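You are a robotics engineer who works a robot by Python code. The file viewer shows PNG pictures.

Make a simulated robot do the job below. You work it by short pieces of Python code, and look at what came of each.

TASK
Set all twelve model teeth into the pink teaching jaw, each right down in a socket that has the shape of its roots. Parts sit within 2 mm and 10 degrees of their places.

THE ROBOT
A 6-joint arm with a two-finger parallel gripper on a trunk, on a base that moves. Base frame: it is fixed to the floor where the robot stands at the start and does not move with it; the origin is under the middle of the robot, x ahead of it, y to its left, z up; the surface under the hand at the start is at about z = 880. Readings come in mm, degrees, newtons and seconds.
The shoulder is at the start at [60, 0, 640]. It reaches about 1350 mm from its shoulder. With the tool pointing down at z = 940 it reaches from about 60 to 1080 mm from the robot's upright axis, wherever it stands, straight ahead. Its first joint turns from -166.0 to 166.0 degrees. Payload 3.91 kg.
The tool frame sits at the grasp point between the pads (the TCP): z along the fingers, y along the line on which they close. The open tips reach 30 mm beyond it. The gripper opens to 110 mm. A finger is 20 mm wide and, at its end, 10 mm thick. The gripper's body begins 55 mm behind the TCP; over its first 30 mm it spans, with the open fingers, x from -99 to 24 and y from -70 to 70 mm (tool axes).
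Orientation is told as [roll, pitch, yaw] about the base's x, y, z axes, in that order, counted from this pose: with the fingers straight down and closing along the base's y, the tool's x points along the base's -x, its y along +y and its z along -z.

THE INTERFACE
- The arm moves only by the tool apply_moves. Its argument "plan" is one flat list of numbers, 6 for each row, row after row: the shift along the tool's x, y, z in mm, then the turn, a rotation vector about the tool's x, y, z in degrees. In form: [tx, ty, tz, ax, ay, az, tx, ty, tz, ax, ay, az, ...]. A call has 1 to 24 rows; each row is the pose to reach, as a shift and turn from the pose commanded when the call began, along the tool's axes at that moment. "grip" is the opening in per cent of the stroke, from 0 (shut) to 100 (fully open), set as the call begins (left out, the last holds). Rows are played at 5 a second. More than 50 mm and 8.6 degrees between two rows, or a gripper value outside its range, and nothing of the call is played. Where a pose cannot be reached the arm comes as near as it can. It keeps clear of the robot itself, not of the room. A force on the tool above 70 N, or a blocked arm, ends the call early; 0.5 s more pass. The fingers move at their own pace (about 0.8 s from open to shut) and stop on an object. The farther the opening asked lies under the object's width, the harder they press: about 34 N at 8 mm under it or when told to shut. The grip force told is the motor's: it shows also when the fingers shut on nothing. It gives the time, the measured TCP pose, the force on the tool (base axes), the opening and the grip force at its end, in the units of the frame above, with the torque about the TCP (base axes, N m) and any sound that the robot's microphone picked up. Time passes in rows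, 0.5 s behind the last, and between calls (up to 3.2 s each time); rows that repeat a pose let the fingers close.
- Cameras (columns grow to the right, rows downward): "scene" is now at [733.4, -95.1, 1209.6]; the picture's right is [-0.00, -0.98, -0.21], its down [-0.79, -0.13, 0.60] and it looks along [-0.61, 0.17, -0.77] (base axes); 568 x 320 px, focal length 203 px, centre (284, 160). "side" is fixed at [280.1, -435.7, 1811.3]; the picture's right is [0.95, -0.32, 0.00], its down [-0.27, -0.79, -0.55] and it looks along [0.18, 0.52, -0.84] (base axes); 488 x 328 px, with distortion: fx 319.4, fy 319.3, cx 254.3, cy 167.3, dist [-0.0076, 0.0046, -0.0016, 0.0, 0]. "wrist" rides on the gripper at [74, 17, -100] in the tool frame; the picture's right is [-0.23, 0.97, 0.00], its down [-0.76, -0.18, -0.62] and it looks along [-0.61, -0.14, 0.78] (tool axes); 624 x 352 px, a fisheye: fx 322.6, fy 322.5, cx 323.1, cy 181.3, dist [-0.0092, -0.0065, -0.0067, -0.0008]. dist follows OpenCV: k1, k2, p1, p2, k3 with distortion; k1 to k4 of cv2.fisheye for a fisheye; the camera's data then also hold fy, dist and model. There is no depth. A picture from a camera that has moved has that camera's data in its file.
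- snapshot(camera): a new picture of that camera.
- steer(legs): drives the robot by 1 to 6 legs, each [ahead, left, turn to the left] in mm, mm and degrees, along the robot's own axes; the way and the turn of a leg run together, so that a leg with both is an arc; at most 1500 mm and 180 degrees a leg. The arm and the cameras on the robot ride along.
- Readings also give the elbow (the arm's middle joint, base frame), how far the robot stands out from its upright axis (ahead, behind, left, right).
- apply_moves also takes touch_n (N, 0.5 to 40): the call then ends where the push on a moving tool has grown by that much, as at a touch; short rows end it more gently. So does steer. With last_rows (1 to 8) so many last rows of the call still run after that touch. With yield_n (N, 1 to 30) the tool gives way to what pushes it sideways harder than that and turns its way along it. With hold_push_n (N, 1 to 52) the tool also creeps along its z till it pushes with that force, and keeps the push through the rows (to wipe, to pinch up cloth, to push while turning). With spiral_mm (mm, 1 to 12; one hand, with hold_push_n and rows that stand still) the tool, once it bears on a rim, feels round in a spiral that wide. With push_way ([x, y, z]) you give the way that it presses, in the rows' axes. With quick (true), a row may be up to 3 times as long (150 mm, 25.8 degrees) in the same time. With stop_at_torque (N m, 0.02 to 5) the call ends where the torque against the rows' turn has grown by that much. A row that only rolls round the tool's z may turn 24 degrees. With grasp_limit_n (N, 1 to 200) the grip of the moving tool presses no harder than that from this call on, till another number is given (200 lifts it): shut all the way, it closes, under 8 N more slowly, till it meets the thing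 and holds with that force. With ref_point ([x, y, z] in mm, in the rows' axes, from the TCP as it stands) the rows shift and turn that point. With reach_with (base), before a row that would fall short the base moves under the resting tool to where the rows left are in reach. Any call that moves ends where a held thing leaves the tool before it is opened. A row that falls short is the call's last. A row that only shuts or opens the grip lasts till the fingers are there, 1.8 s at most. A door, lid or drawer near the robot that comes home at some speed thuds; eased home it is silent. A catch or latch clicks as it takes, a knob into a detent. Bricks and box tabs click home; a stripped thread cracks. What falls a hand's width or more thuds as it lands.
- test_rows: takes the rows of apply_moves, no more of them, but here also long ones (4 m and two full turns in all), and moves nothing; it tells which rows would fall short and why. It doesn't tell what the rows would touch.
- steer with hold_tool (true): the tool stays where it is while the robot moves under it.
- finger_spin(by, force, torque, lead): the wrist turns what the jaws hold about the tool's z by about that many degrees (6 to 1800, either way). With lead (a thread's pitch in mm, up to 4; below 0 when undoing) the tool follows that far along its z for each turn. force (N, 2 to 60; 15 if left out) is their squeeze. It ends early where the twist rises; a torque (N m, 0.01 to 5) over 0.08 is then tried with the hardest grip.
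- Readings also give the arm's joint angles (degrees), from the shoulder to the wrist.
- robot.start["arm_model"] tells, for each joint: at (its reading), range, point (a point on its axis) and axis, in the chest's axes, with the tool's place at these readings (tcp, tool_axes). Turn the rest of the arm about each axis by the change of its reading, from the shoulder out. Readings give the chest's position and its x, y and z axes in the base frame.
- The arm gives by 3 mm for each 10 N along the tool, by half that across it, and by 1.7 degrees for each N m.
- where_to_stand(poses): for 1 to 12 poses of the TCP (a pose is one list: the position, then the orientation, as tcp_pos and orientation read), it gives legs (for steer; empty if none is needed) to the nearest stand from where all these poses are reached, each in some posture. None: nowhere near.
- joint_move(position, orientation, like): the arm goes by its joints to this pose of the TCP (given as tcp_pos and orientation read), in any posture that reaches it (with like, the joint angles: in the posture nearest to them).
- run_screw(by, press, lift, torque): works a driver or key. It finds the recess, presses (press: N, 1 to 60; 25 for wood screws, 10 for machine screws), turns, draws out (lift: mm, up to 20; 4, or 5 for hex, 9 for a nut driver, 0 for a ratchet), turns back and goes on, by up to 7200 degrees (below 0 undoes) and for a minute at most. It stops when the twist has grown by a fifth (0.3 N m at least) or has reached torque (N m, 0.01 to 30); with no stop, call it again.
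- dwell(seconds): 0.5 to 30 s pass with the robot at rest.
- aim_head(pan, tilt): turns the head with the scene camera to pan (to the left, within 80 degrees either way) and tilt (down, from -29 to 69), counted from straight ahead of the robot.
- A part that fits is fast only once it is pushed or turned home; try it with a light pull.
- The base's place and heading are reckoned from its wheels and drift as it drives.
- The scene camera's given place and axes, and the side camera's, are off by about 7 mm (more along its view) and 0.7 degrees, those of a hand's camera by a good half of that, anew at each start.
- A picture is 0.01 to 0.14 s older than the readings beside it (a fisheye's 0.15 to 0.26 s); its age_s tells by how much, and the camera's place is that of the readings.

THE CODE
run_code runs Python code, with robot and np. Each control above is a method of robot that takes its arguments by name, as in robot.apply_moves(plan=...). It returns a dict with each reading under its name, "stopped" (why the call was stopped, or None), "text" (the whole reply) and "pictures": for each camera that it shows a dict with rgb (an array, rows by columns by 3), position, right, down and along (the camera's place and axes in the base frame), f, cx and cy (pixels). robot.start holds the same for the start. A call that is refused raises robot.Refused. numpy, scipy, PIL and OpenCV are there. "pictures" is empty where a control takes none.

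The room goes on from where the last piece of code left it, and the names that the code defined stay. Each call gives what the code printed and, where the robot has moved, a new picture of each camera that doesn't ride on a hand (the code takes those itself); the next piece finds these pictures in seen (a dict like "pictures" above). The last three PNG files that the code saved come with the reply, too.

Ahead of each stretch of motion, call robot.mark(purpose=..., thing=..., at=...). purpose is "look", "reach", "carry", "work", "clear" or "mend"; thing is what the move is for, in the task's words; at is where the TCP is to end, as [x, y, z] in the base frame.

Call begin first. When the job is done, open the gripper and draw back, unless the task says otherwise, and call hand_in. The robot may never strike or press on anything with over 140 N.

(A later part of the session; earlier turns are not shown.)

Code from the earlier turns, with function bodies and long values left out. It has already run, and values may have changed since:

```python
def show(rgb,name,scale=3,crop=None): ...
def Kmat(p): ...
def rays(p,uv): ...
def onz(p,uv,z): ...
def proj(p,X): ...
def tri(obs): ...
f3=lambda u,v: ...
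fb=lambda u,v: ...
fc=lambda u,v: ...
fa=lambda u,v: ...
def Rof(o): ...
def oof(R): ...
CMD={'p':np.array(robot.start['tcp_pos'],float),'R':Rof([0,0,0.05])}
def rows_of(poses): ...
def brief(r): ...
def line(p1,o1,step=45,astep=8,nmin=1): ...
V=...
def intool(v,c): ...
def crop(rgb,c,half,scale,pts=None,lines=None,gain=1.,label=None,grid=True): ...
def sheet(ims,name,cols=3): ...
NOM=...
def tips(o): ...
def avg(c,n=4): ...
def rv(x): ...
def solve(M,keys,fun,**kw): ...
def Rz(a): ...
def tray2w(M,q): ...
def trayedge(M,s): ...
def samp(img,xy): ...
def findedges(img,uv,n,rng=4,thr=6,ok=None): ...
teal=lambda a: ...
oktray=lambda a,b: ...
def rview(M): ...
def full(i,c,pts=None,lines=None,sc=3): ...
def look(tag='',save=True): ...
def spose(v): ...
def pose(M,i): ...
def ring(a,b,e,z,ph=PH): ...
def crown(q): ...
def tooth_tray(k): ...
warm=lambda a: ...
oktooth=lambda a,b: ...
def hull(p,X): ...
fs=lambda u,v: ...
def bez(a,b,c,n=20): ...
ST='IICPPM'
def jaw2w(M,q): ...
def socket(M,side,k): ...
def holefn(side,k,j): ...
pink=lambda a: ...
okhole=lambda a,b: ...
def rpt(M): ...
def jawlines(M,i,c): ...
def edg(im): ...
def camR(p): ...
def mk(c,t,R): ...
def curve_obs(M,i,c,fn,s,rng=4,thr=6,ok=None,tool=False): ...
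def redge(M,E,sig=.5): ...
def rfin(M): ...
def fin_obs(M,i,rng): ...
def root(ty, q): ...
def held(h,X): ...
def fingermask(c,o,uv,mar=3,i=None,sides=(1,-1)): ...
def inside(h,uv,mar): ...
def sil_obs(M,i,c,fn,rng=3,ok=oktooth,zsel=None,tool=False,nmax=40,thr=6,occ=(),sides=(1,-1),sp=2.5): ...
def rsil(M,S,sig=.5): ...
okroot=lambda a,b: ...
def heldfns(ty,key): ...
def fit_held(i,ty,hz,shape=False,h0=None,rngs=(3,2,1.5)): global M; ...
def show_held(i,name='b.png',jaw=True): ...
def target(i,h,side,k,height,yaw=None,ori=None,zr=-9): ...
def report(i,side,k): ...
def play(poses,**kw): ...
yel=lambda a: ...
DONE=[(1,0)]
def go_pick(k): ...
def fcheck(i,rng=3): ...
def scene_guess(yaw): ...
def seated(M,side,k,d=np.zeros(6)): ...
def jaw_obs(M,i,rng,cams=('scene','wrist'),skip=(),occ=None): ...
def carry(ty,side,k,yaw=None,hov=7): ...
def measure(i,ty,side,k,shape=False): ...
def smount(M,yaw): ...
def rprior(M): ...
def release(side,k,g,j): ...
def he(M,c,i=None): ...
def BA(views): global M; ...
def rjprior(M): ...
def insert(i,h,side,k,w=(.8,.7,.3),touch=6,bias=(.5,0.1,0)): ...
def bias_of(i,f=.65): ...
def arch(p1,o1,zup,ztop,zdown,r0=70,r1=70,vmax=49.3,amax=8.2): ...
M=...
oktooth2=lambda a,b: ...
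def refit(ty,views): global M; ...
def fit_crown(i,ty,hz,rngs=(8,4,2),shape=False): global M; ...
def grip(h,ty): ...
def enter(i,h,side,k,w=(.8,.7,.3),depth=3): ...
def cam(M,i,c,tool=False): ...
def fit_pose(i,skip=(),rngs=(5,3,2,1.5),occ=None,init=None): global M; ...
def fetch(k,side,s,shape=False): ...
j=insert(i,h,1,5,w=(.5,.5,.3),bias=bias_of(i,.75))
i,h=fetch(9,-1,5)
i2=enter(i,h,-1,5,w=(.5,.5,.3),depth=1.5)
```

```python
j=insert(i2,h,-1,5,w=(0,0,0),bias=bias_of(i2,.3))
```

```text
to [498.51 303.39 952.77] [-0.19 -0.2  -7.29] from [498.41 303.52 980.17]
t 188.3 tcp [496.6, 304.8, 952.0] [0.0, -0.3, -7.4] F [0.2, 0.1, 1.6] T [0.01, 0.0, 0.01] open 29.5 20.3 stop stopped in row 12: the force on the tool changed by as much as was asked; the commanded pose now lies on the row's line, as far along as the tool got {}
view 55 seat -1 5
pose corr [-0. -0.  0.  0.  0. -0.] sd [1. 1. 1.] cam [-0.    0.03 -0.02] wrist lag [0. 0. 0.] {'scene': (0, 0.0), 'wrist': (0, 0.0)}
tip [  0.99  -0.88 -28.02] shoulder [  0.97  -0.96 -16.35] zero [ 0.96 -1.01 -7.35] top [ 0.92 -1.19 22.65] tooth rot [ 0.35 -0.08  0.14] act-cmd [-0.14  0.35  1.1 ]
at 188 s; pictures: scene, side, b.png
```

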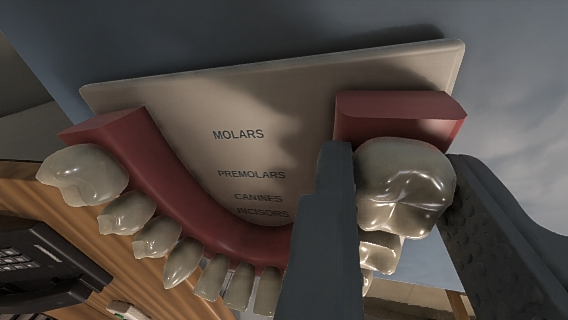

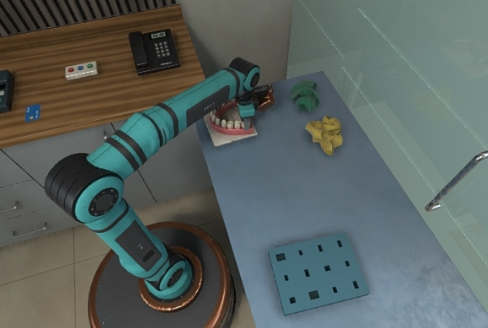

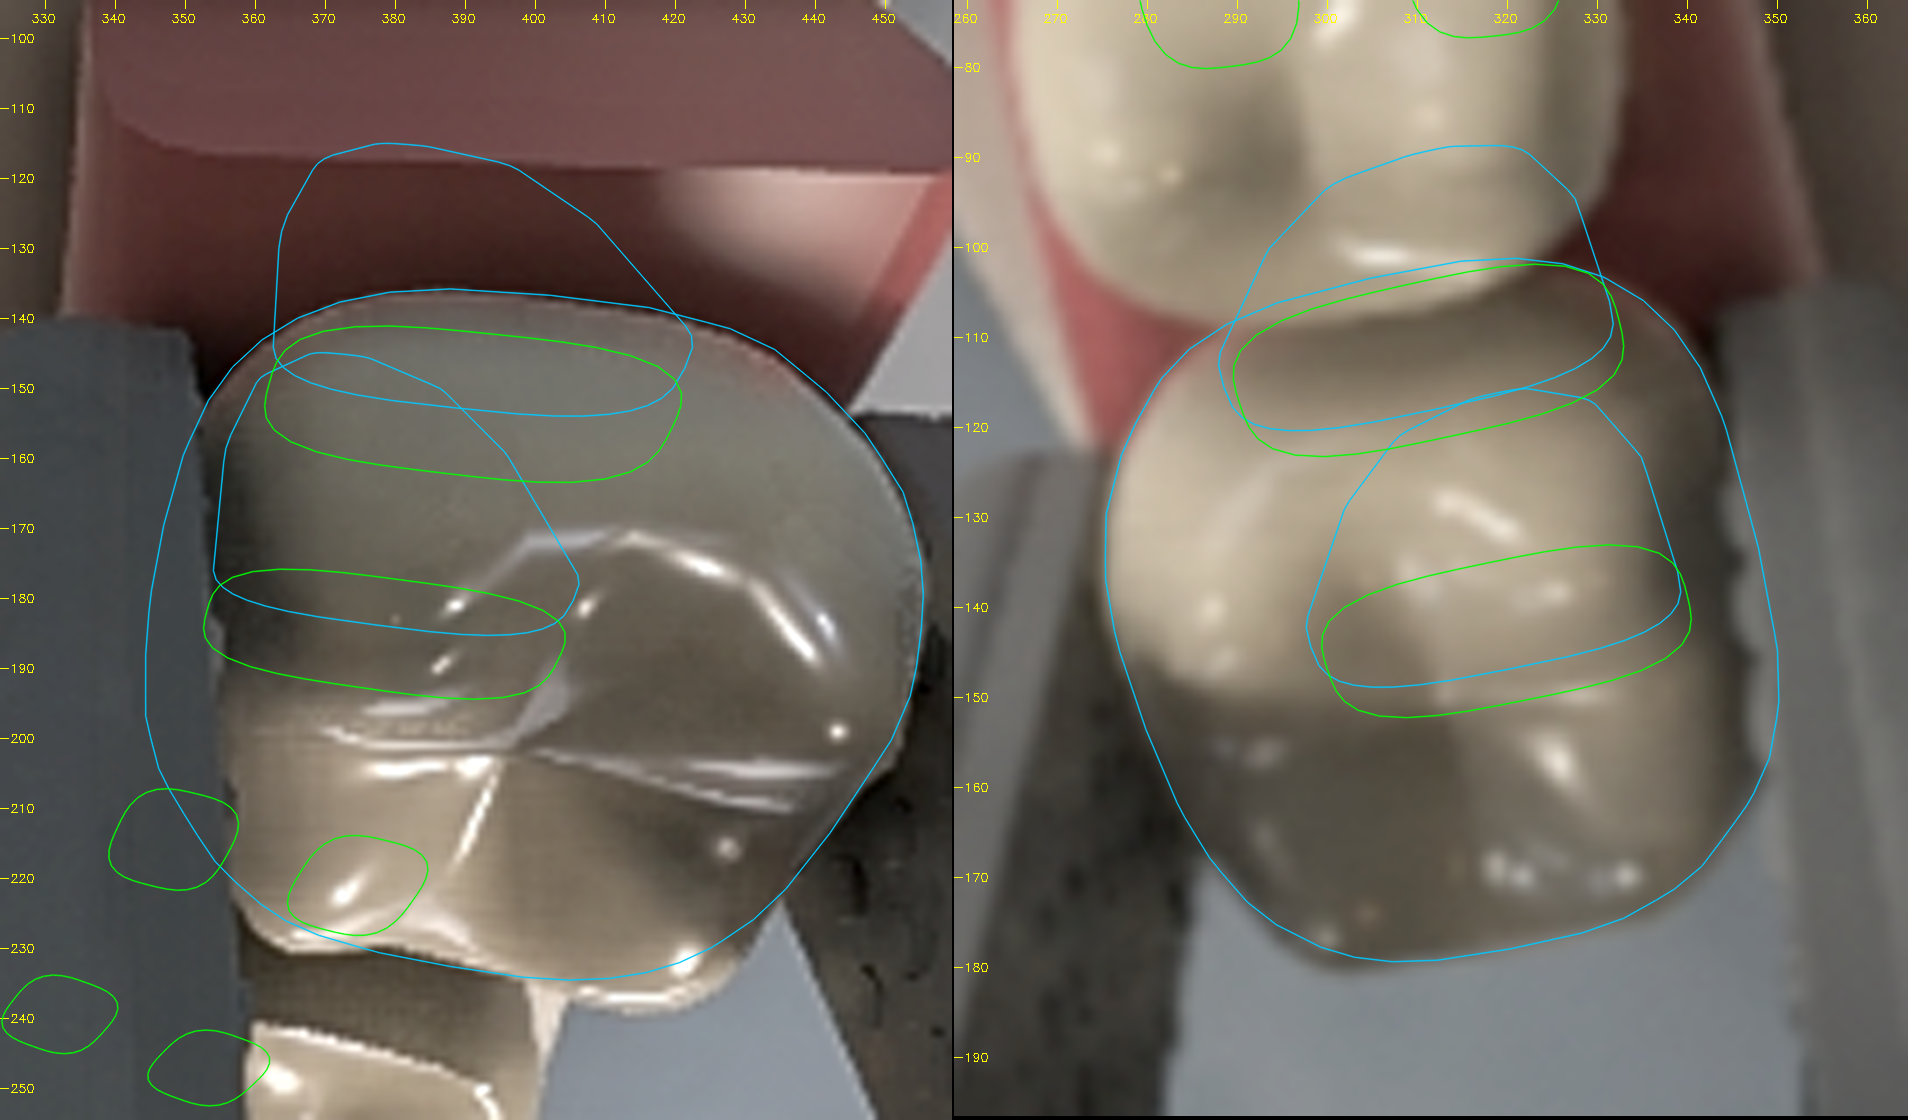

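```python
n=release(-1,5,40,j)
p0=CMD['p'].copy(); p1=np.array([475,365,1075.])
robot.mark(purpose='clear',thing='pink teaching jaw',at=[475,365,1075])
C=np.vstack([[p0],bez(p0+[0,0,40],np.array([p0[0],p0[1],1050.]),p1)]); cs=np.r_[0,np.cumsum(np.linalg.norm(np.diff(C,axis=0),axis=1))]
t=np.arange(1,9)/8; s_=(3*t*t-2*t**3)*cs[-1]
r=play([(np.array([np.interp(x,cs,C[:,k]) for k in range(3)]),CMD['R']) for x in s_],grip=100)
v=look('final')
```

```text
t 188.9 tcp [496.4, 304.8, 951.6] [-0.1, -0.2, -7.4] F [0.9, 0.0, -0.2] T [0.03, 0.0, 0.01] open 44.4 0.0 stop None {'mean force': [-0.06, -0.25, 0.61]}
view 56 released -1 5
t 191.0 tcp [473.1, 366.7, 1074.7] [-0.3, -0.2, -7.4] F [-0.5, 0.3, 0.1] T [0.01, -0.02, 0.0] open 109.8 0.1 stop None {}
view 57 final
at 191 s; pictures: scene, side, c.png, s.png, w.png
```

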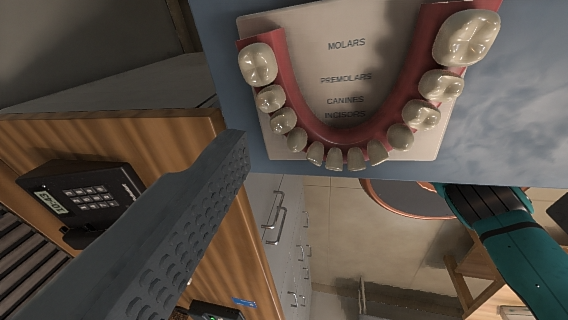

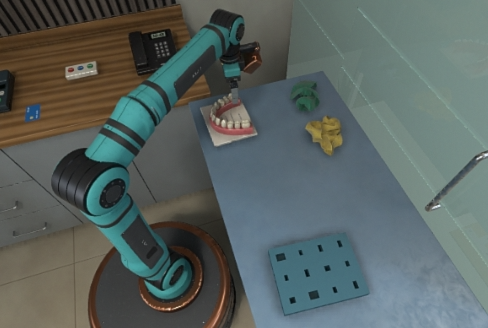

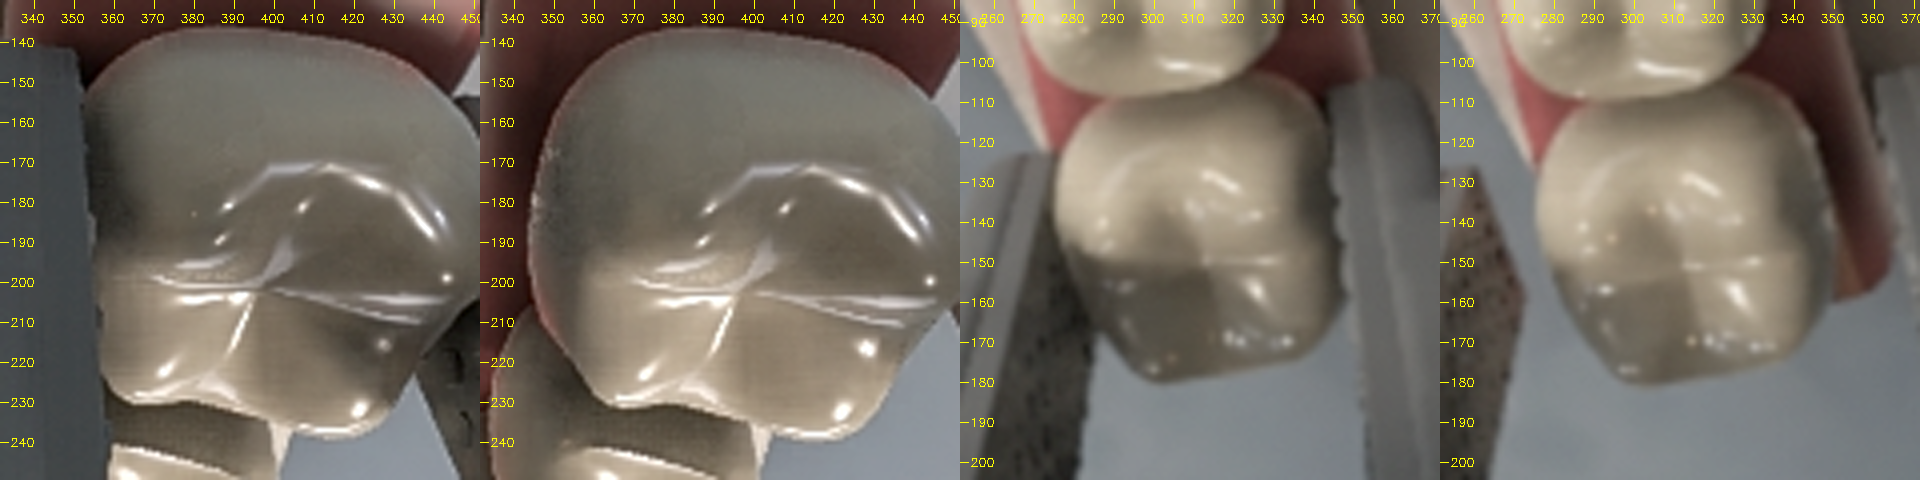

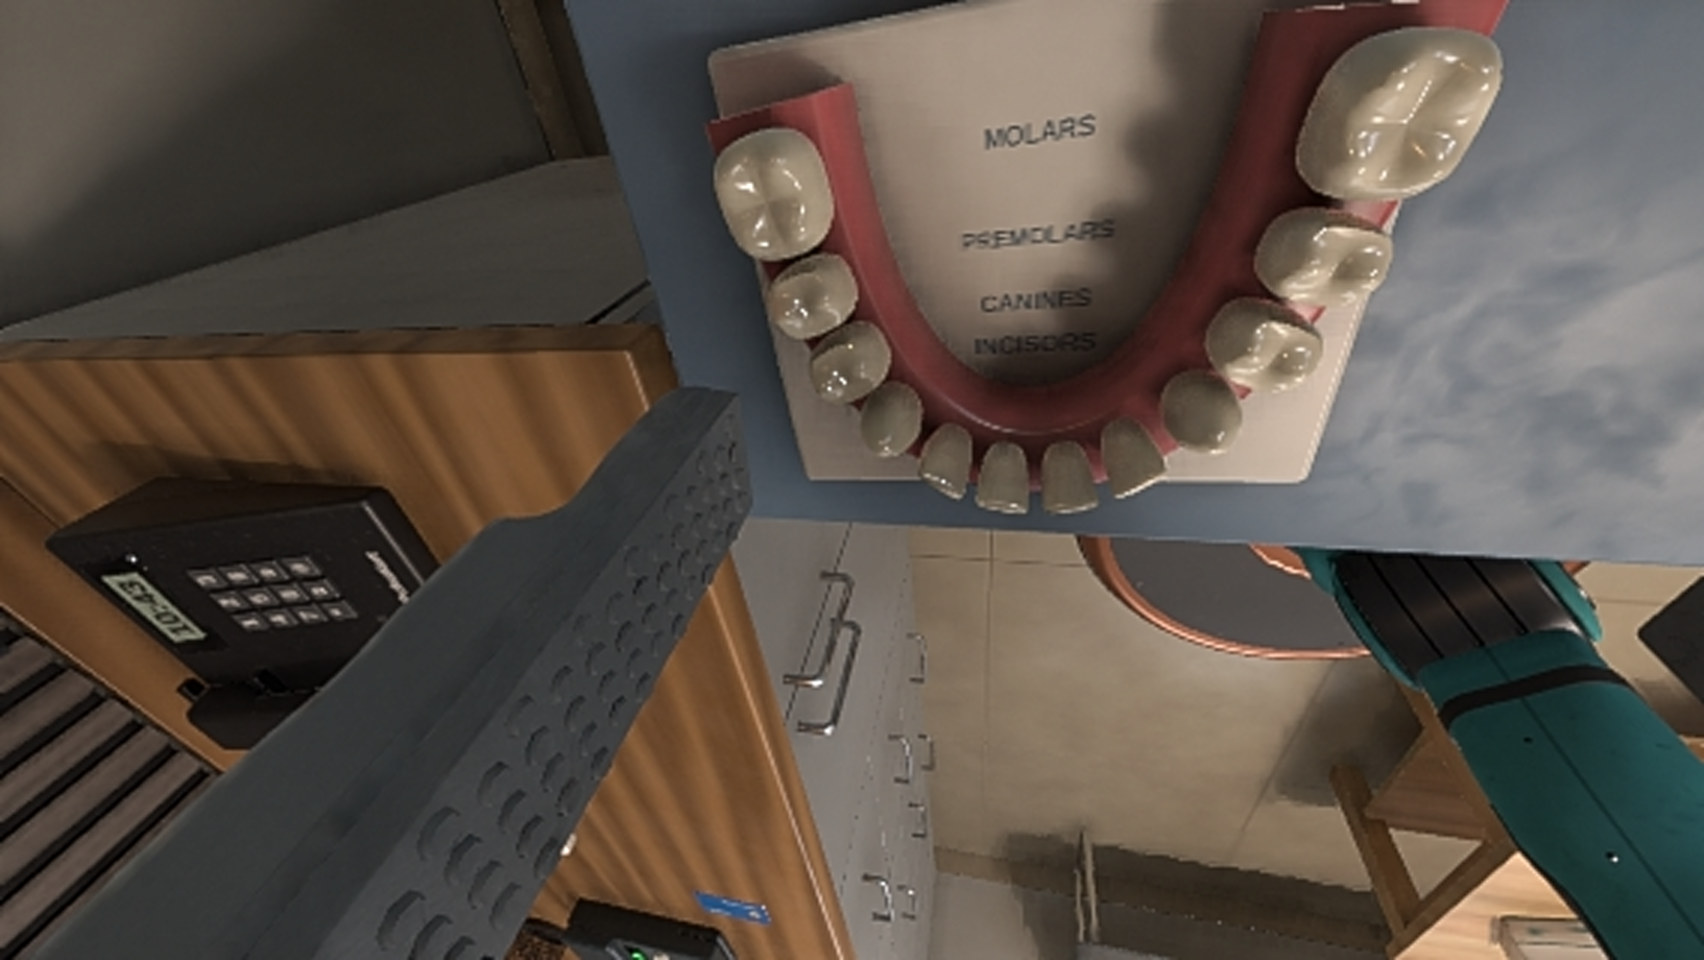

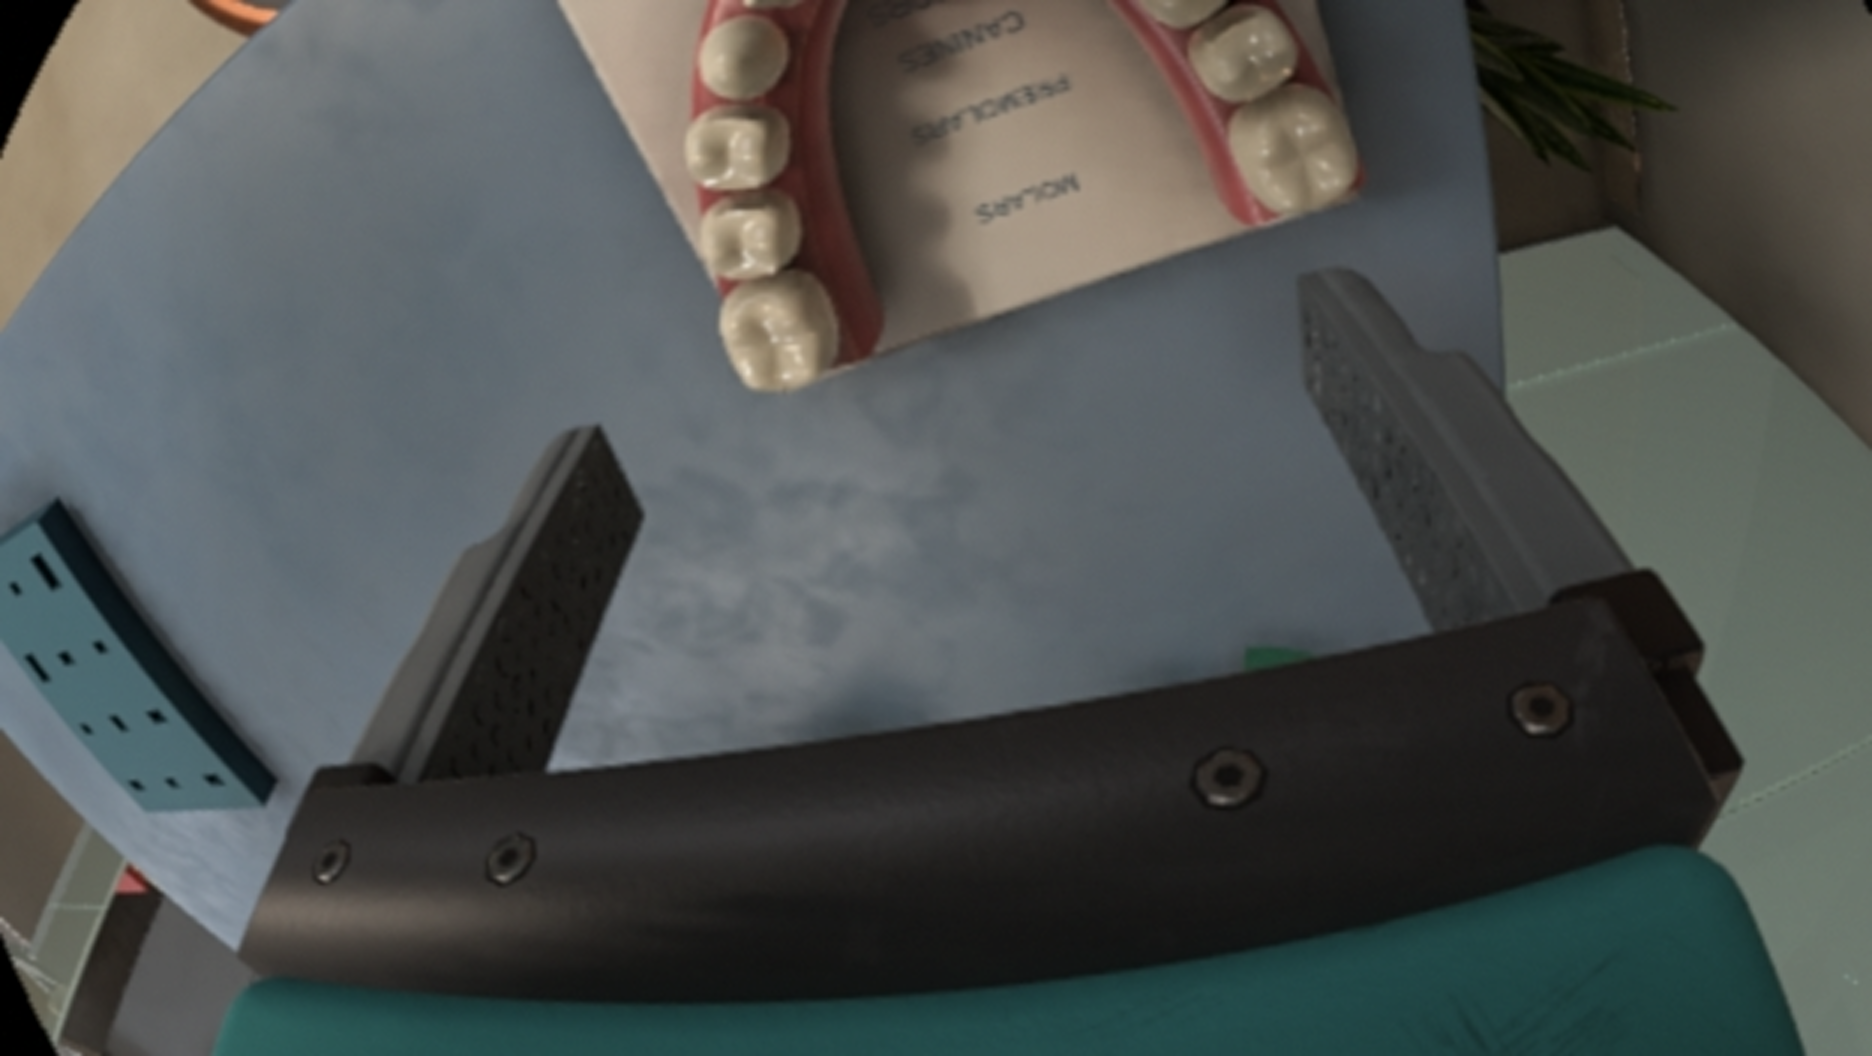

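```python
FV=[46,50,56,57]
for q in FV:
    M.setdefault('v%d'%q,np.zeros(6)); M.setdefault('w%d'%q,np.zeros(3))
for d in DONE: M['z%d_%d'%d]=np.zeros(3)
SF={d:(lambda M,d=d:seated(M,*d,np.r_[M['z%d_%d'%d],0,0,0])) for d in DONE}
def fobs(q,rng):
    S=[]
    for c in NOM:
        p=cam(M,q,c); ok=[d for d in DONE if ((SF[d](M)-p['position'])@p['along']).min()>15]
        for d in ok:
            e=sil_obs(M,q,c,SF[d],rng,ok=None,zsel=lambda j:j>=72,occ=[SF[o] for o in ok if o!=d and np.linalg.norm(socket(M,*o)[0]-socket(M,*d)[0])<35],thr=12)
            if e: e['d']=d; S.append(e)
    return S
for q in(56,57):
    for rng in(4,2):
        S=fobs(q,rng); M,sd,s=solve(M,['v%d'%q,'w%d'%q],lambda M:np.r_[rsil(M,S,.7),M['v%d'%q]/[1,1,1,.1,.1,.1],M['w%d'%q]/.4],loss='soft_l1',max_nfev=10)
    print(q,M['v%d'%q],M['w%d'%q],np.std(rsil(M,S))*.5)
S=fobs(56,3)+fobs(57,3)
for d in DONE:
    Sd=[e for e in S if e['d']==d]; k='z%d_%d'%d
    N,sd,s=solve(M,[k],lambda M:np.r_[rsil(M,Sd,.7),M[k]/3],loss='soft_l1'); print(d,ST[d[1]],N[k],sd[k])
def ov(q,c,cen,hf,sc):
    p=cam(M,q,c); return crop(V[q][c]['rgb'],cen,hf,sc,lines=[hull(p,SF[d](M)) for d in DONE if ((SF[d](M)-p['position'])@p['along']).min()>15],gain=1.3)
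sheet([ov(57,'scene',(370,92),(140,92),6)],'a.png',1)
sheet([crop(V[56]['scene']['rgb'],(165,215),(140,105),6,gain=1.5)],'b.png',1)
sheet([crop(V[q]['side']['rgb'],(230,120),(42,36),11) for q in(1,57)],'c.png',2)
```

```text
56 [-0.8   0.96 -0.12  0.04 -0.35  0.03] [ 0.48 -0.2  -0.51] 0.7489367586868204
57 [-0.19  0.27 -0.49  0.14 -0.    0.04] [ 0.77 -0.64 -0.42] 0.6018647539035598
(1, 0) I [ 0.35 -1.11  1.99] [0.17 0.67 0.95]
(-1, 0) I [-0.01  0.03  0.38] [0.23 1.54 1.93]
(1, 1) I [-0.09 -0.28  0.62] [0.14 0.5  0.22]
(-1, 1) I [-1.13 -1.65 -2.48] [0.66 1.79 2.42]
(1, 2) C [0.64 0.29 0.28] [0.16 0.43 0.25]
(-1, 2) C [ 0.6   0.04 -0.08] [0.15 0.17 0.43]
(1, 3) P [-0.08 -0.54 -0.36] [0.15 0.28 0.2 ]
(-1, 3) P [-0.35 -0.11 -0.38] [0.09 0.07 0.19]
(1, 4) P [ 0.01 -0.11 -0.14] [0.09 0.13 0.15]
(-1, 4) P [0.03 0.13 0.31] [0.08 0.06 0.15]
(1, 5) M [-0.17 -0.22  0.14] [0.07 0.11 0.15]
(-1, 5) M [ 0.11 -0.03  0.02] [0.06 0.06 0.11]
at 191 s; pictures: a.png, b.png, c.png
```

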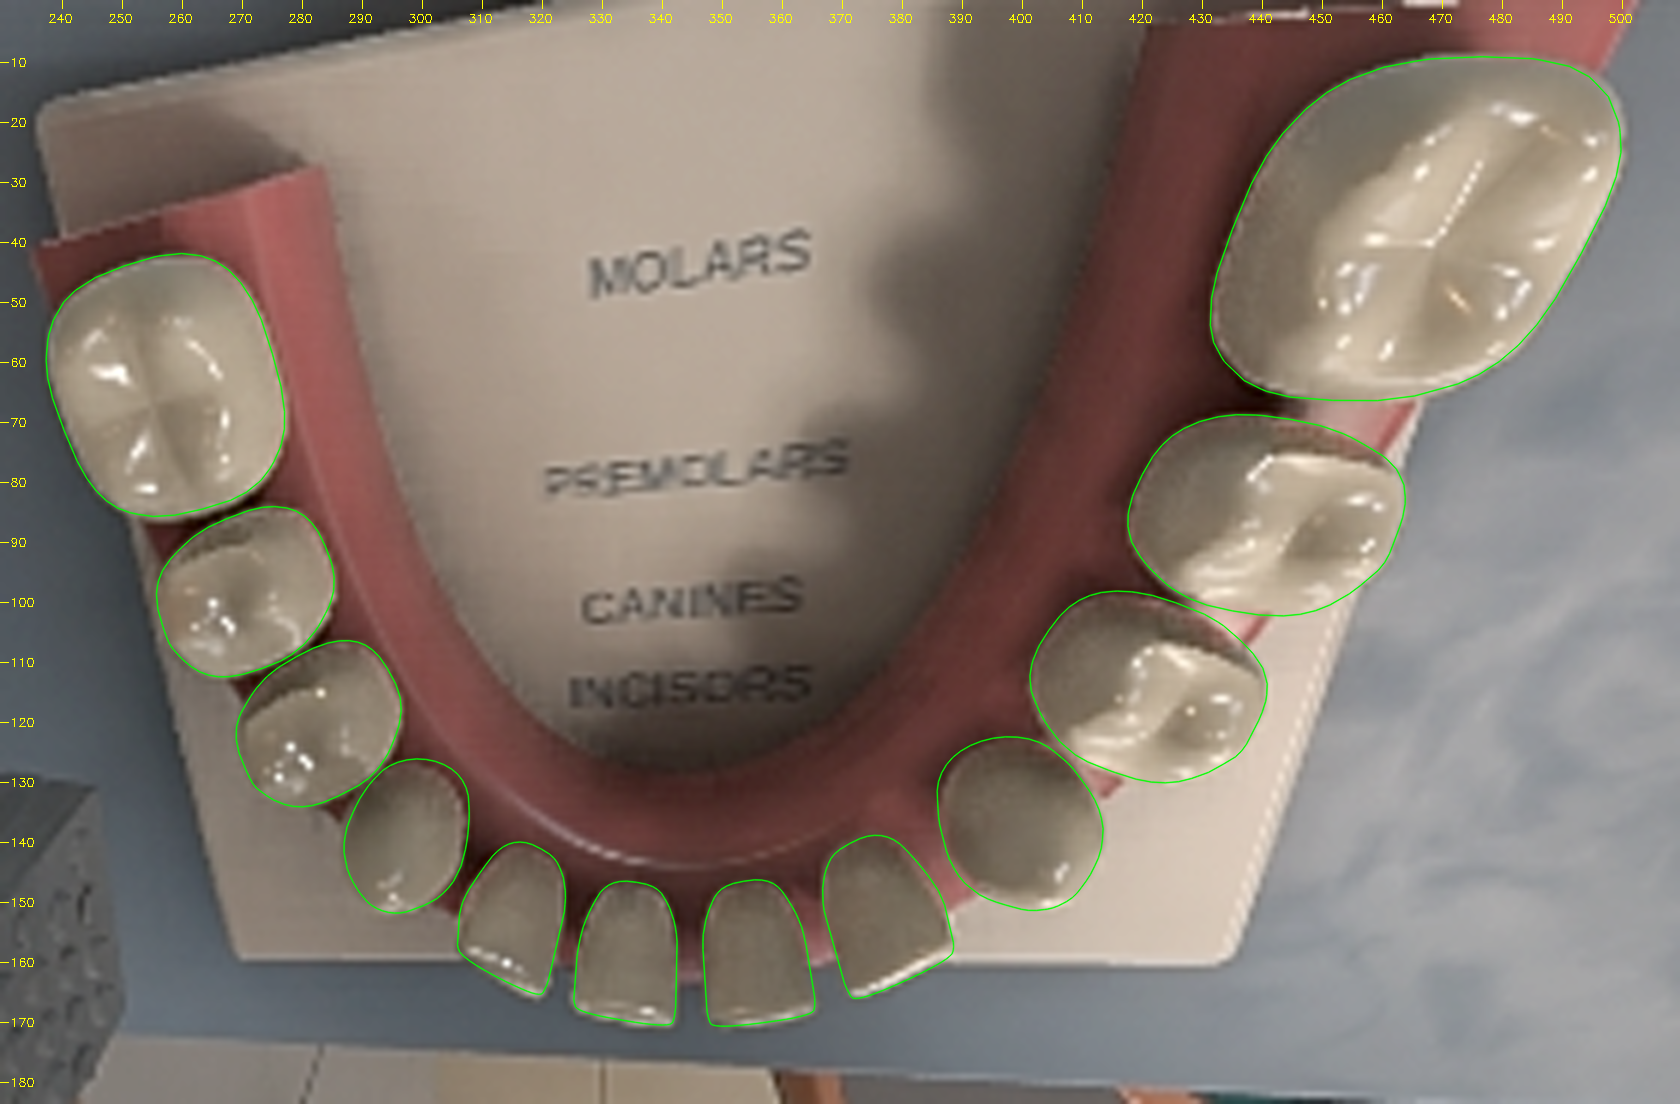

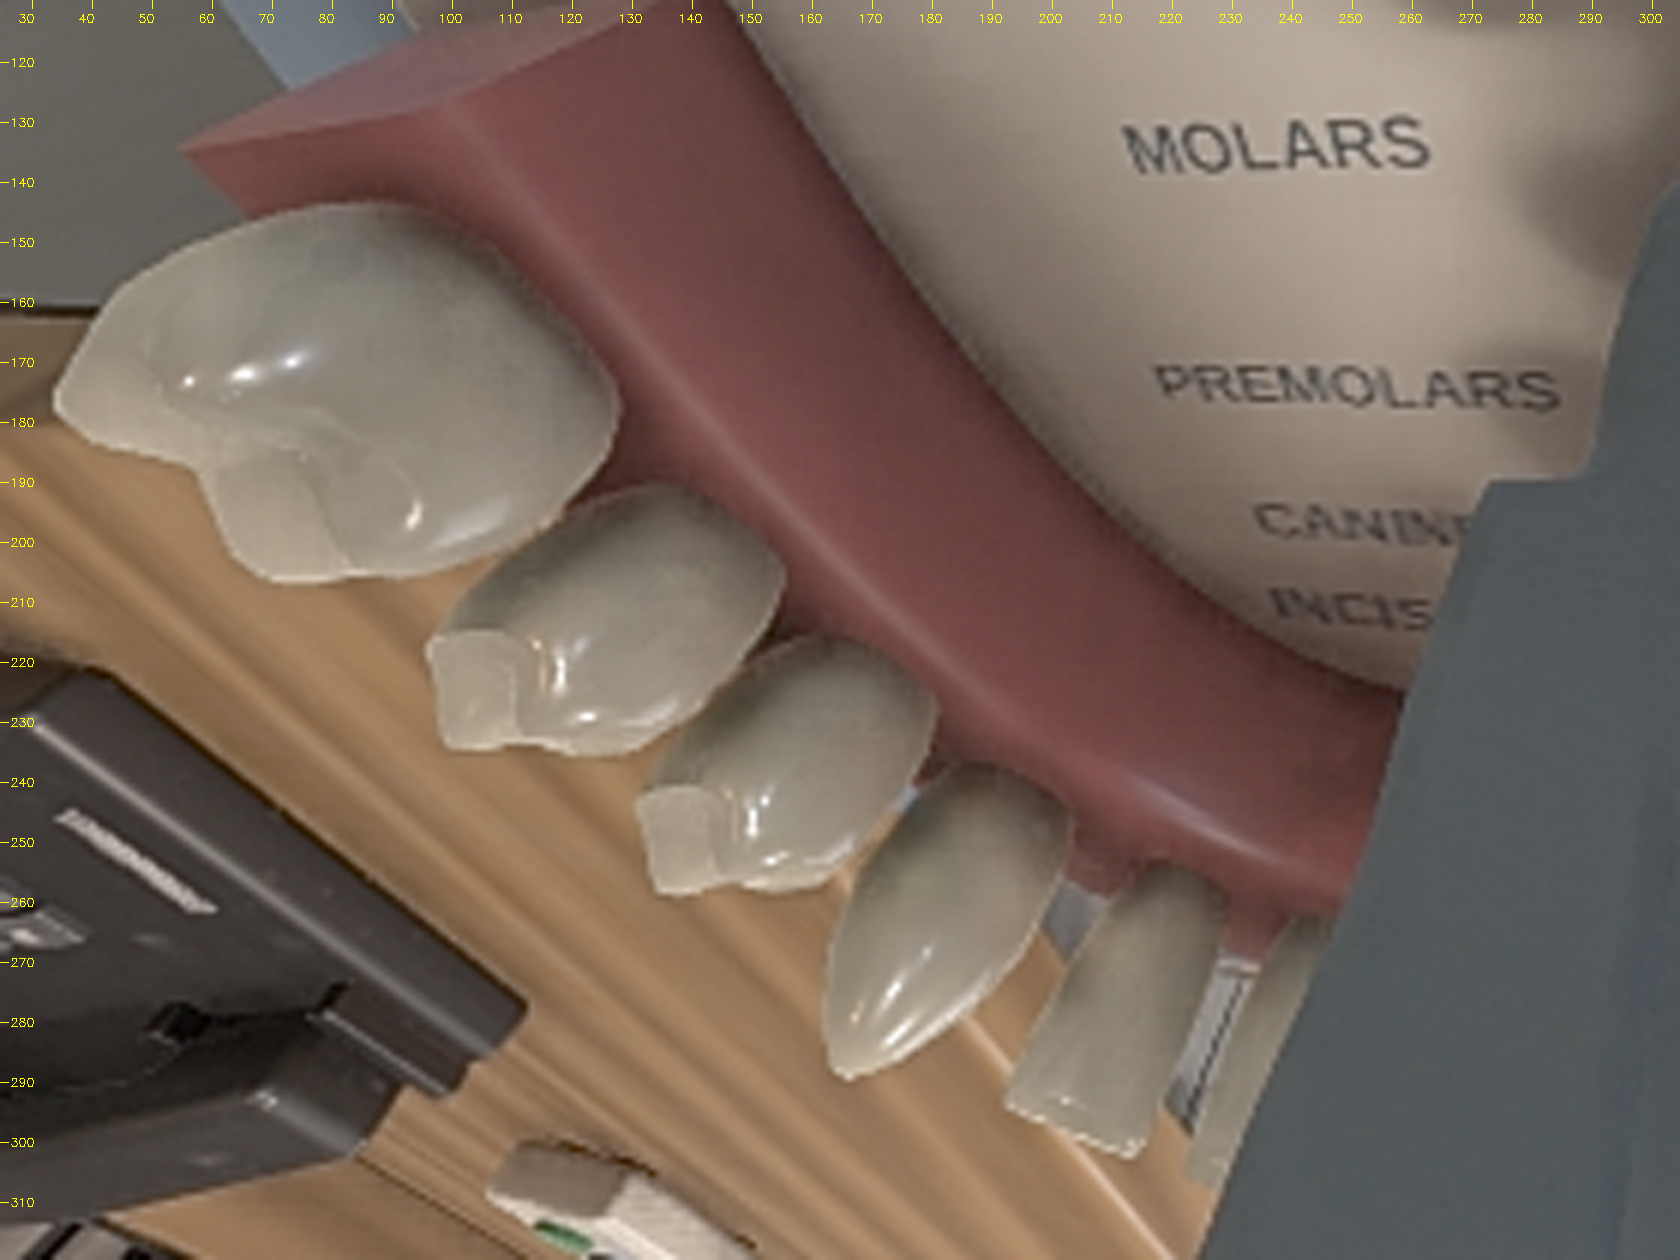

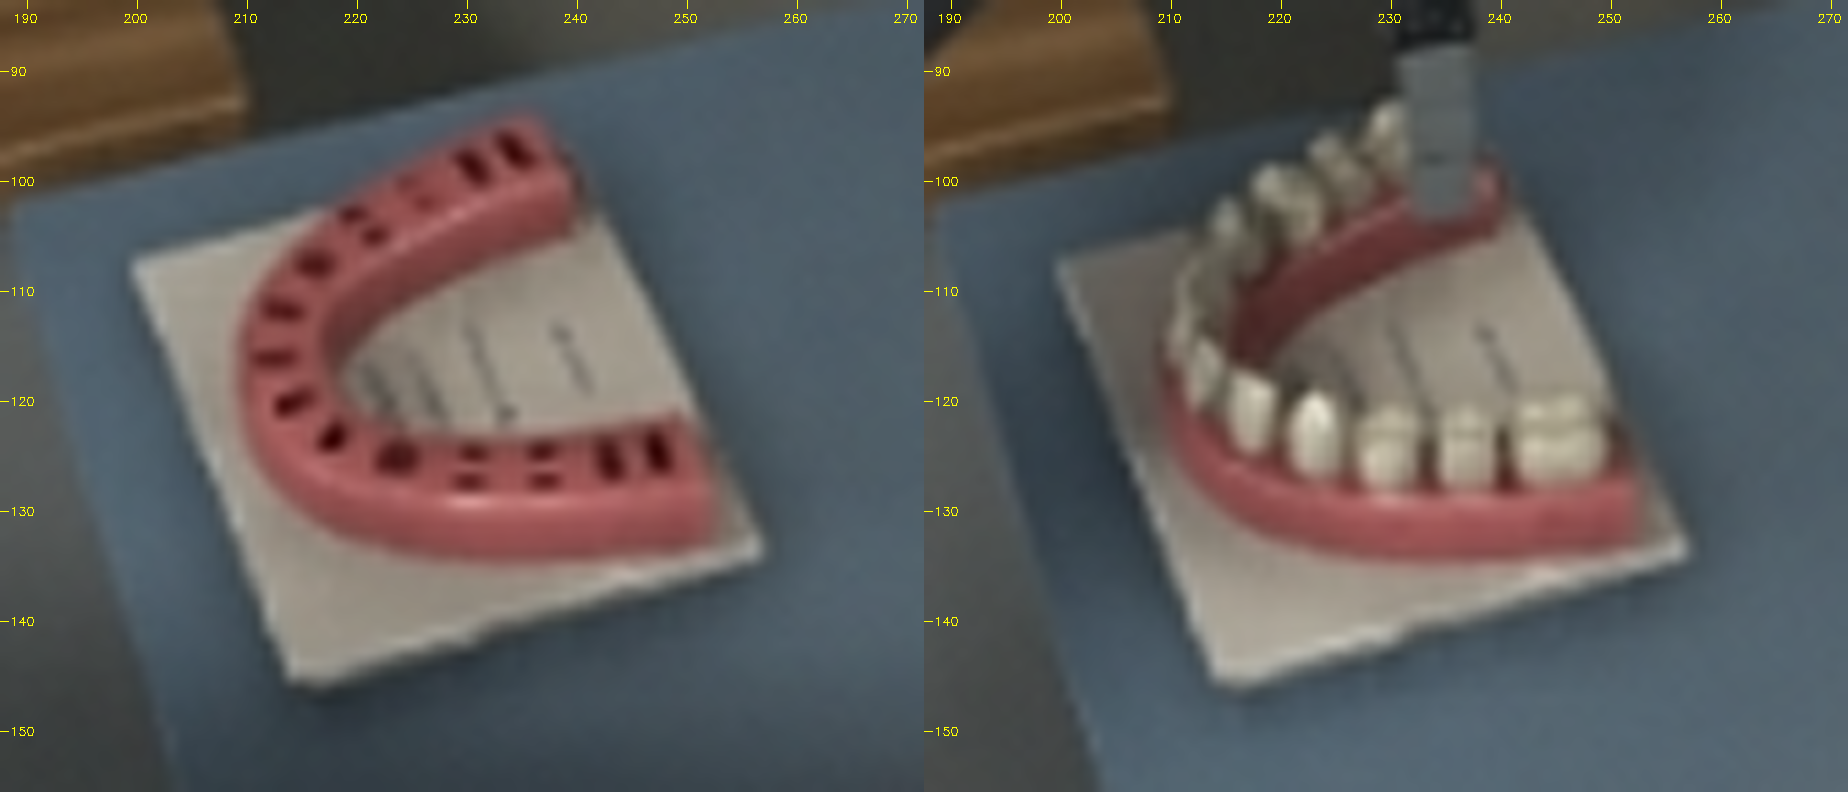

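```python
INC=[(1,0),(-1,0),(1,1),(-1,1)]
for d in INC: M['y%d_%d'%d]=np.zeros(6)
SF6={d:(lambda M,d=d:seated(M,*d,M['y%d_%d'%d])) for d in INC}
for d in INC:
    Sd=[]
    for q in(24,25,26,29,30,33,37,38,45,46,57):
        for c in NOM:
            p=cam(M,q,c)
            occ=[SF[o] for o in DONE if o!=d and o[1]<3 and ((SF[o](M)-p['position'])@p['along']).min()>15]
            if 'h%d'%q in M:
                pp,RR=pose(M,q); occ.append(lambda M,q=q,pp=pp,RR=RR:held(M['h%d'%q],crown(M['c'+V[q]['ty']]))@RR.T+pp)
            e=sil_obs(M,q,c,SF6[d],3,ok=None,zsel=lambda j:j>=72,occ=occ,thr=12)
            if e: Sd.append(e)
    k='y%d_%d'%d; N,sd,s=solve(M,[k],lambda M:np.r_[rsil(M,Sd,.7),M[k]/[2,2,3,5,5,5]],loss='soft_l1'); print(d,len(Sd),N[k],sd[k])
sheet([ov(46,'scene',(215,255),(90,55),5),ov(30,'scene',(260,250),(75,46),6),ov(26,'wrist',(235,70),(90,55),5),ov(38,'scene',(230,250),(90,55),5)],'a.png',2)
```

```text
(1, 0) 16 [-0.42  0.2   0.44 -0.03  0.51  0.42] [0.08 0.11 0.08 0.43 0.29 0.82]
(-1, 0) 17 [ 0.08 -0.11 -0.03  0.    1.26 -1.01] [0.08 0.09 0.12 0.39 0.32 0.84]
(1, 1) 11 [-0.28  0.52  0.34  0.78  0.    2.04] [0.08 0.1  0.09 0.5  0.31 1.  ]
(-1, 1) 9 [ 0.36  0.42  0.67 -0.66 -0.02 -2.71] [0.16 0.08 0.25 0.53 0.7  1.43]
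at 191 s; pictures: a.png
```

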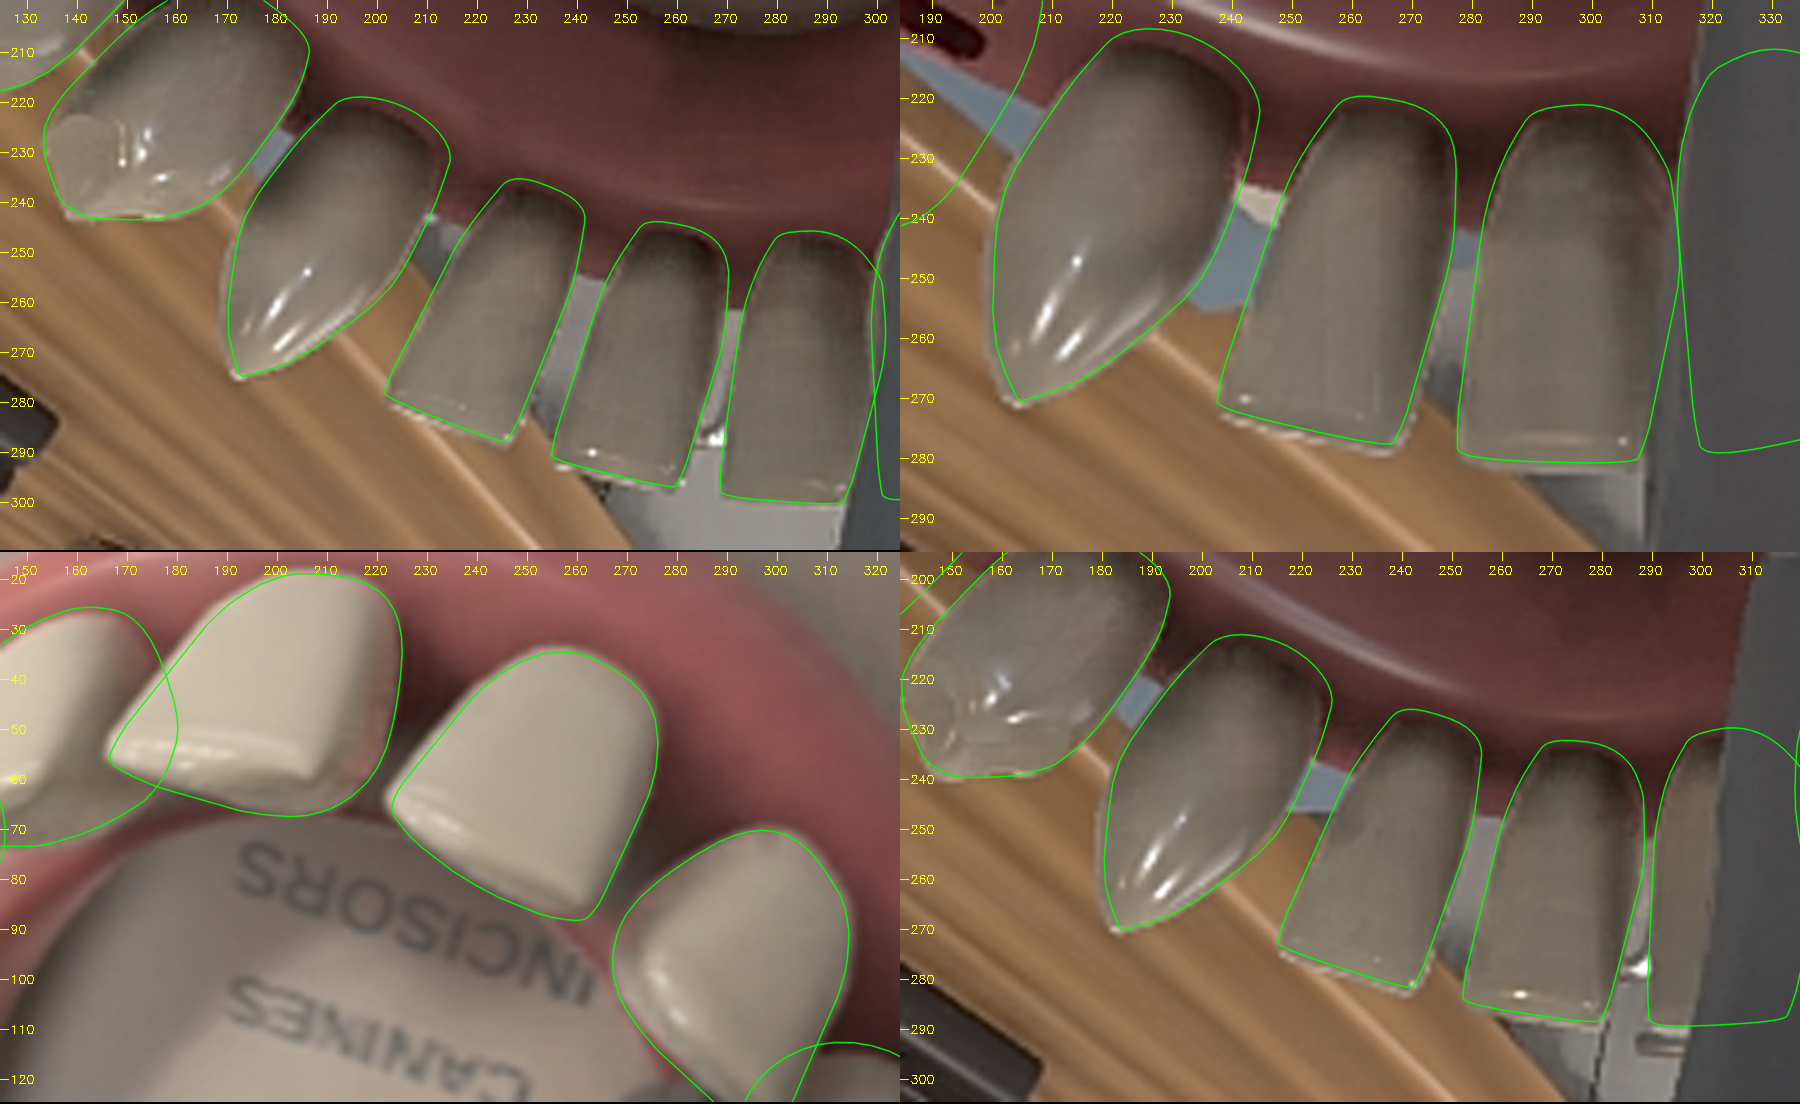

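Request:
hand_in()

```text
Handed in.
```

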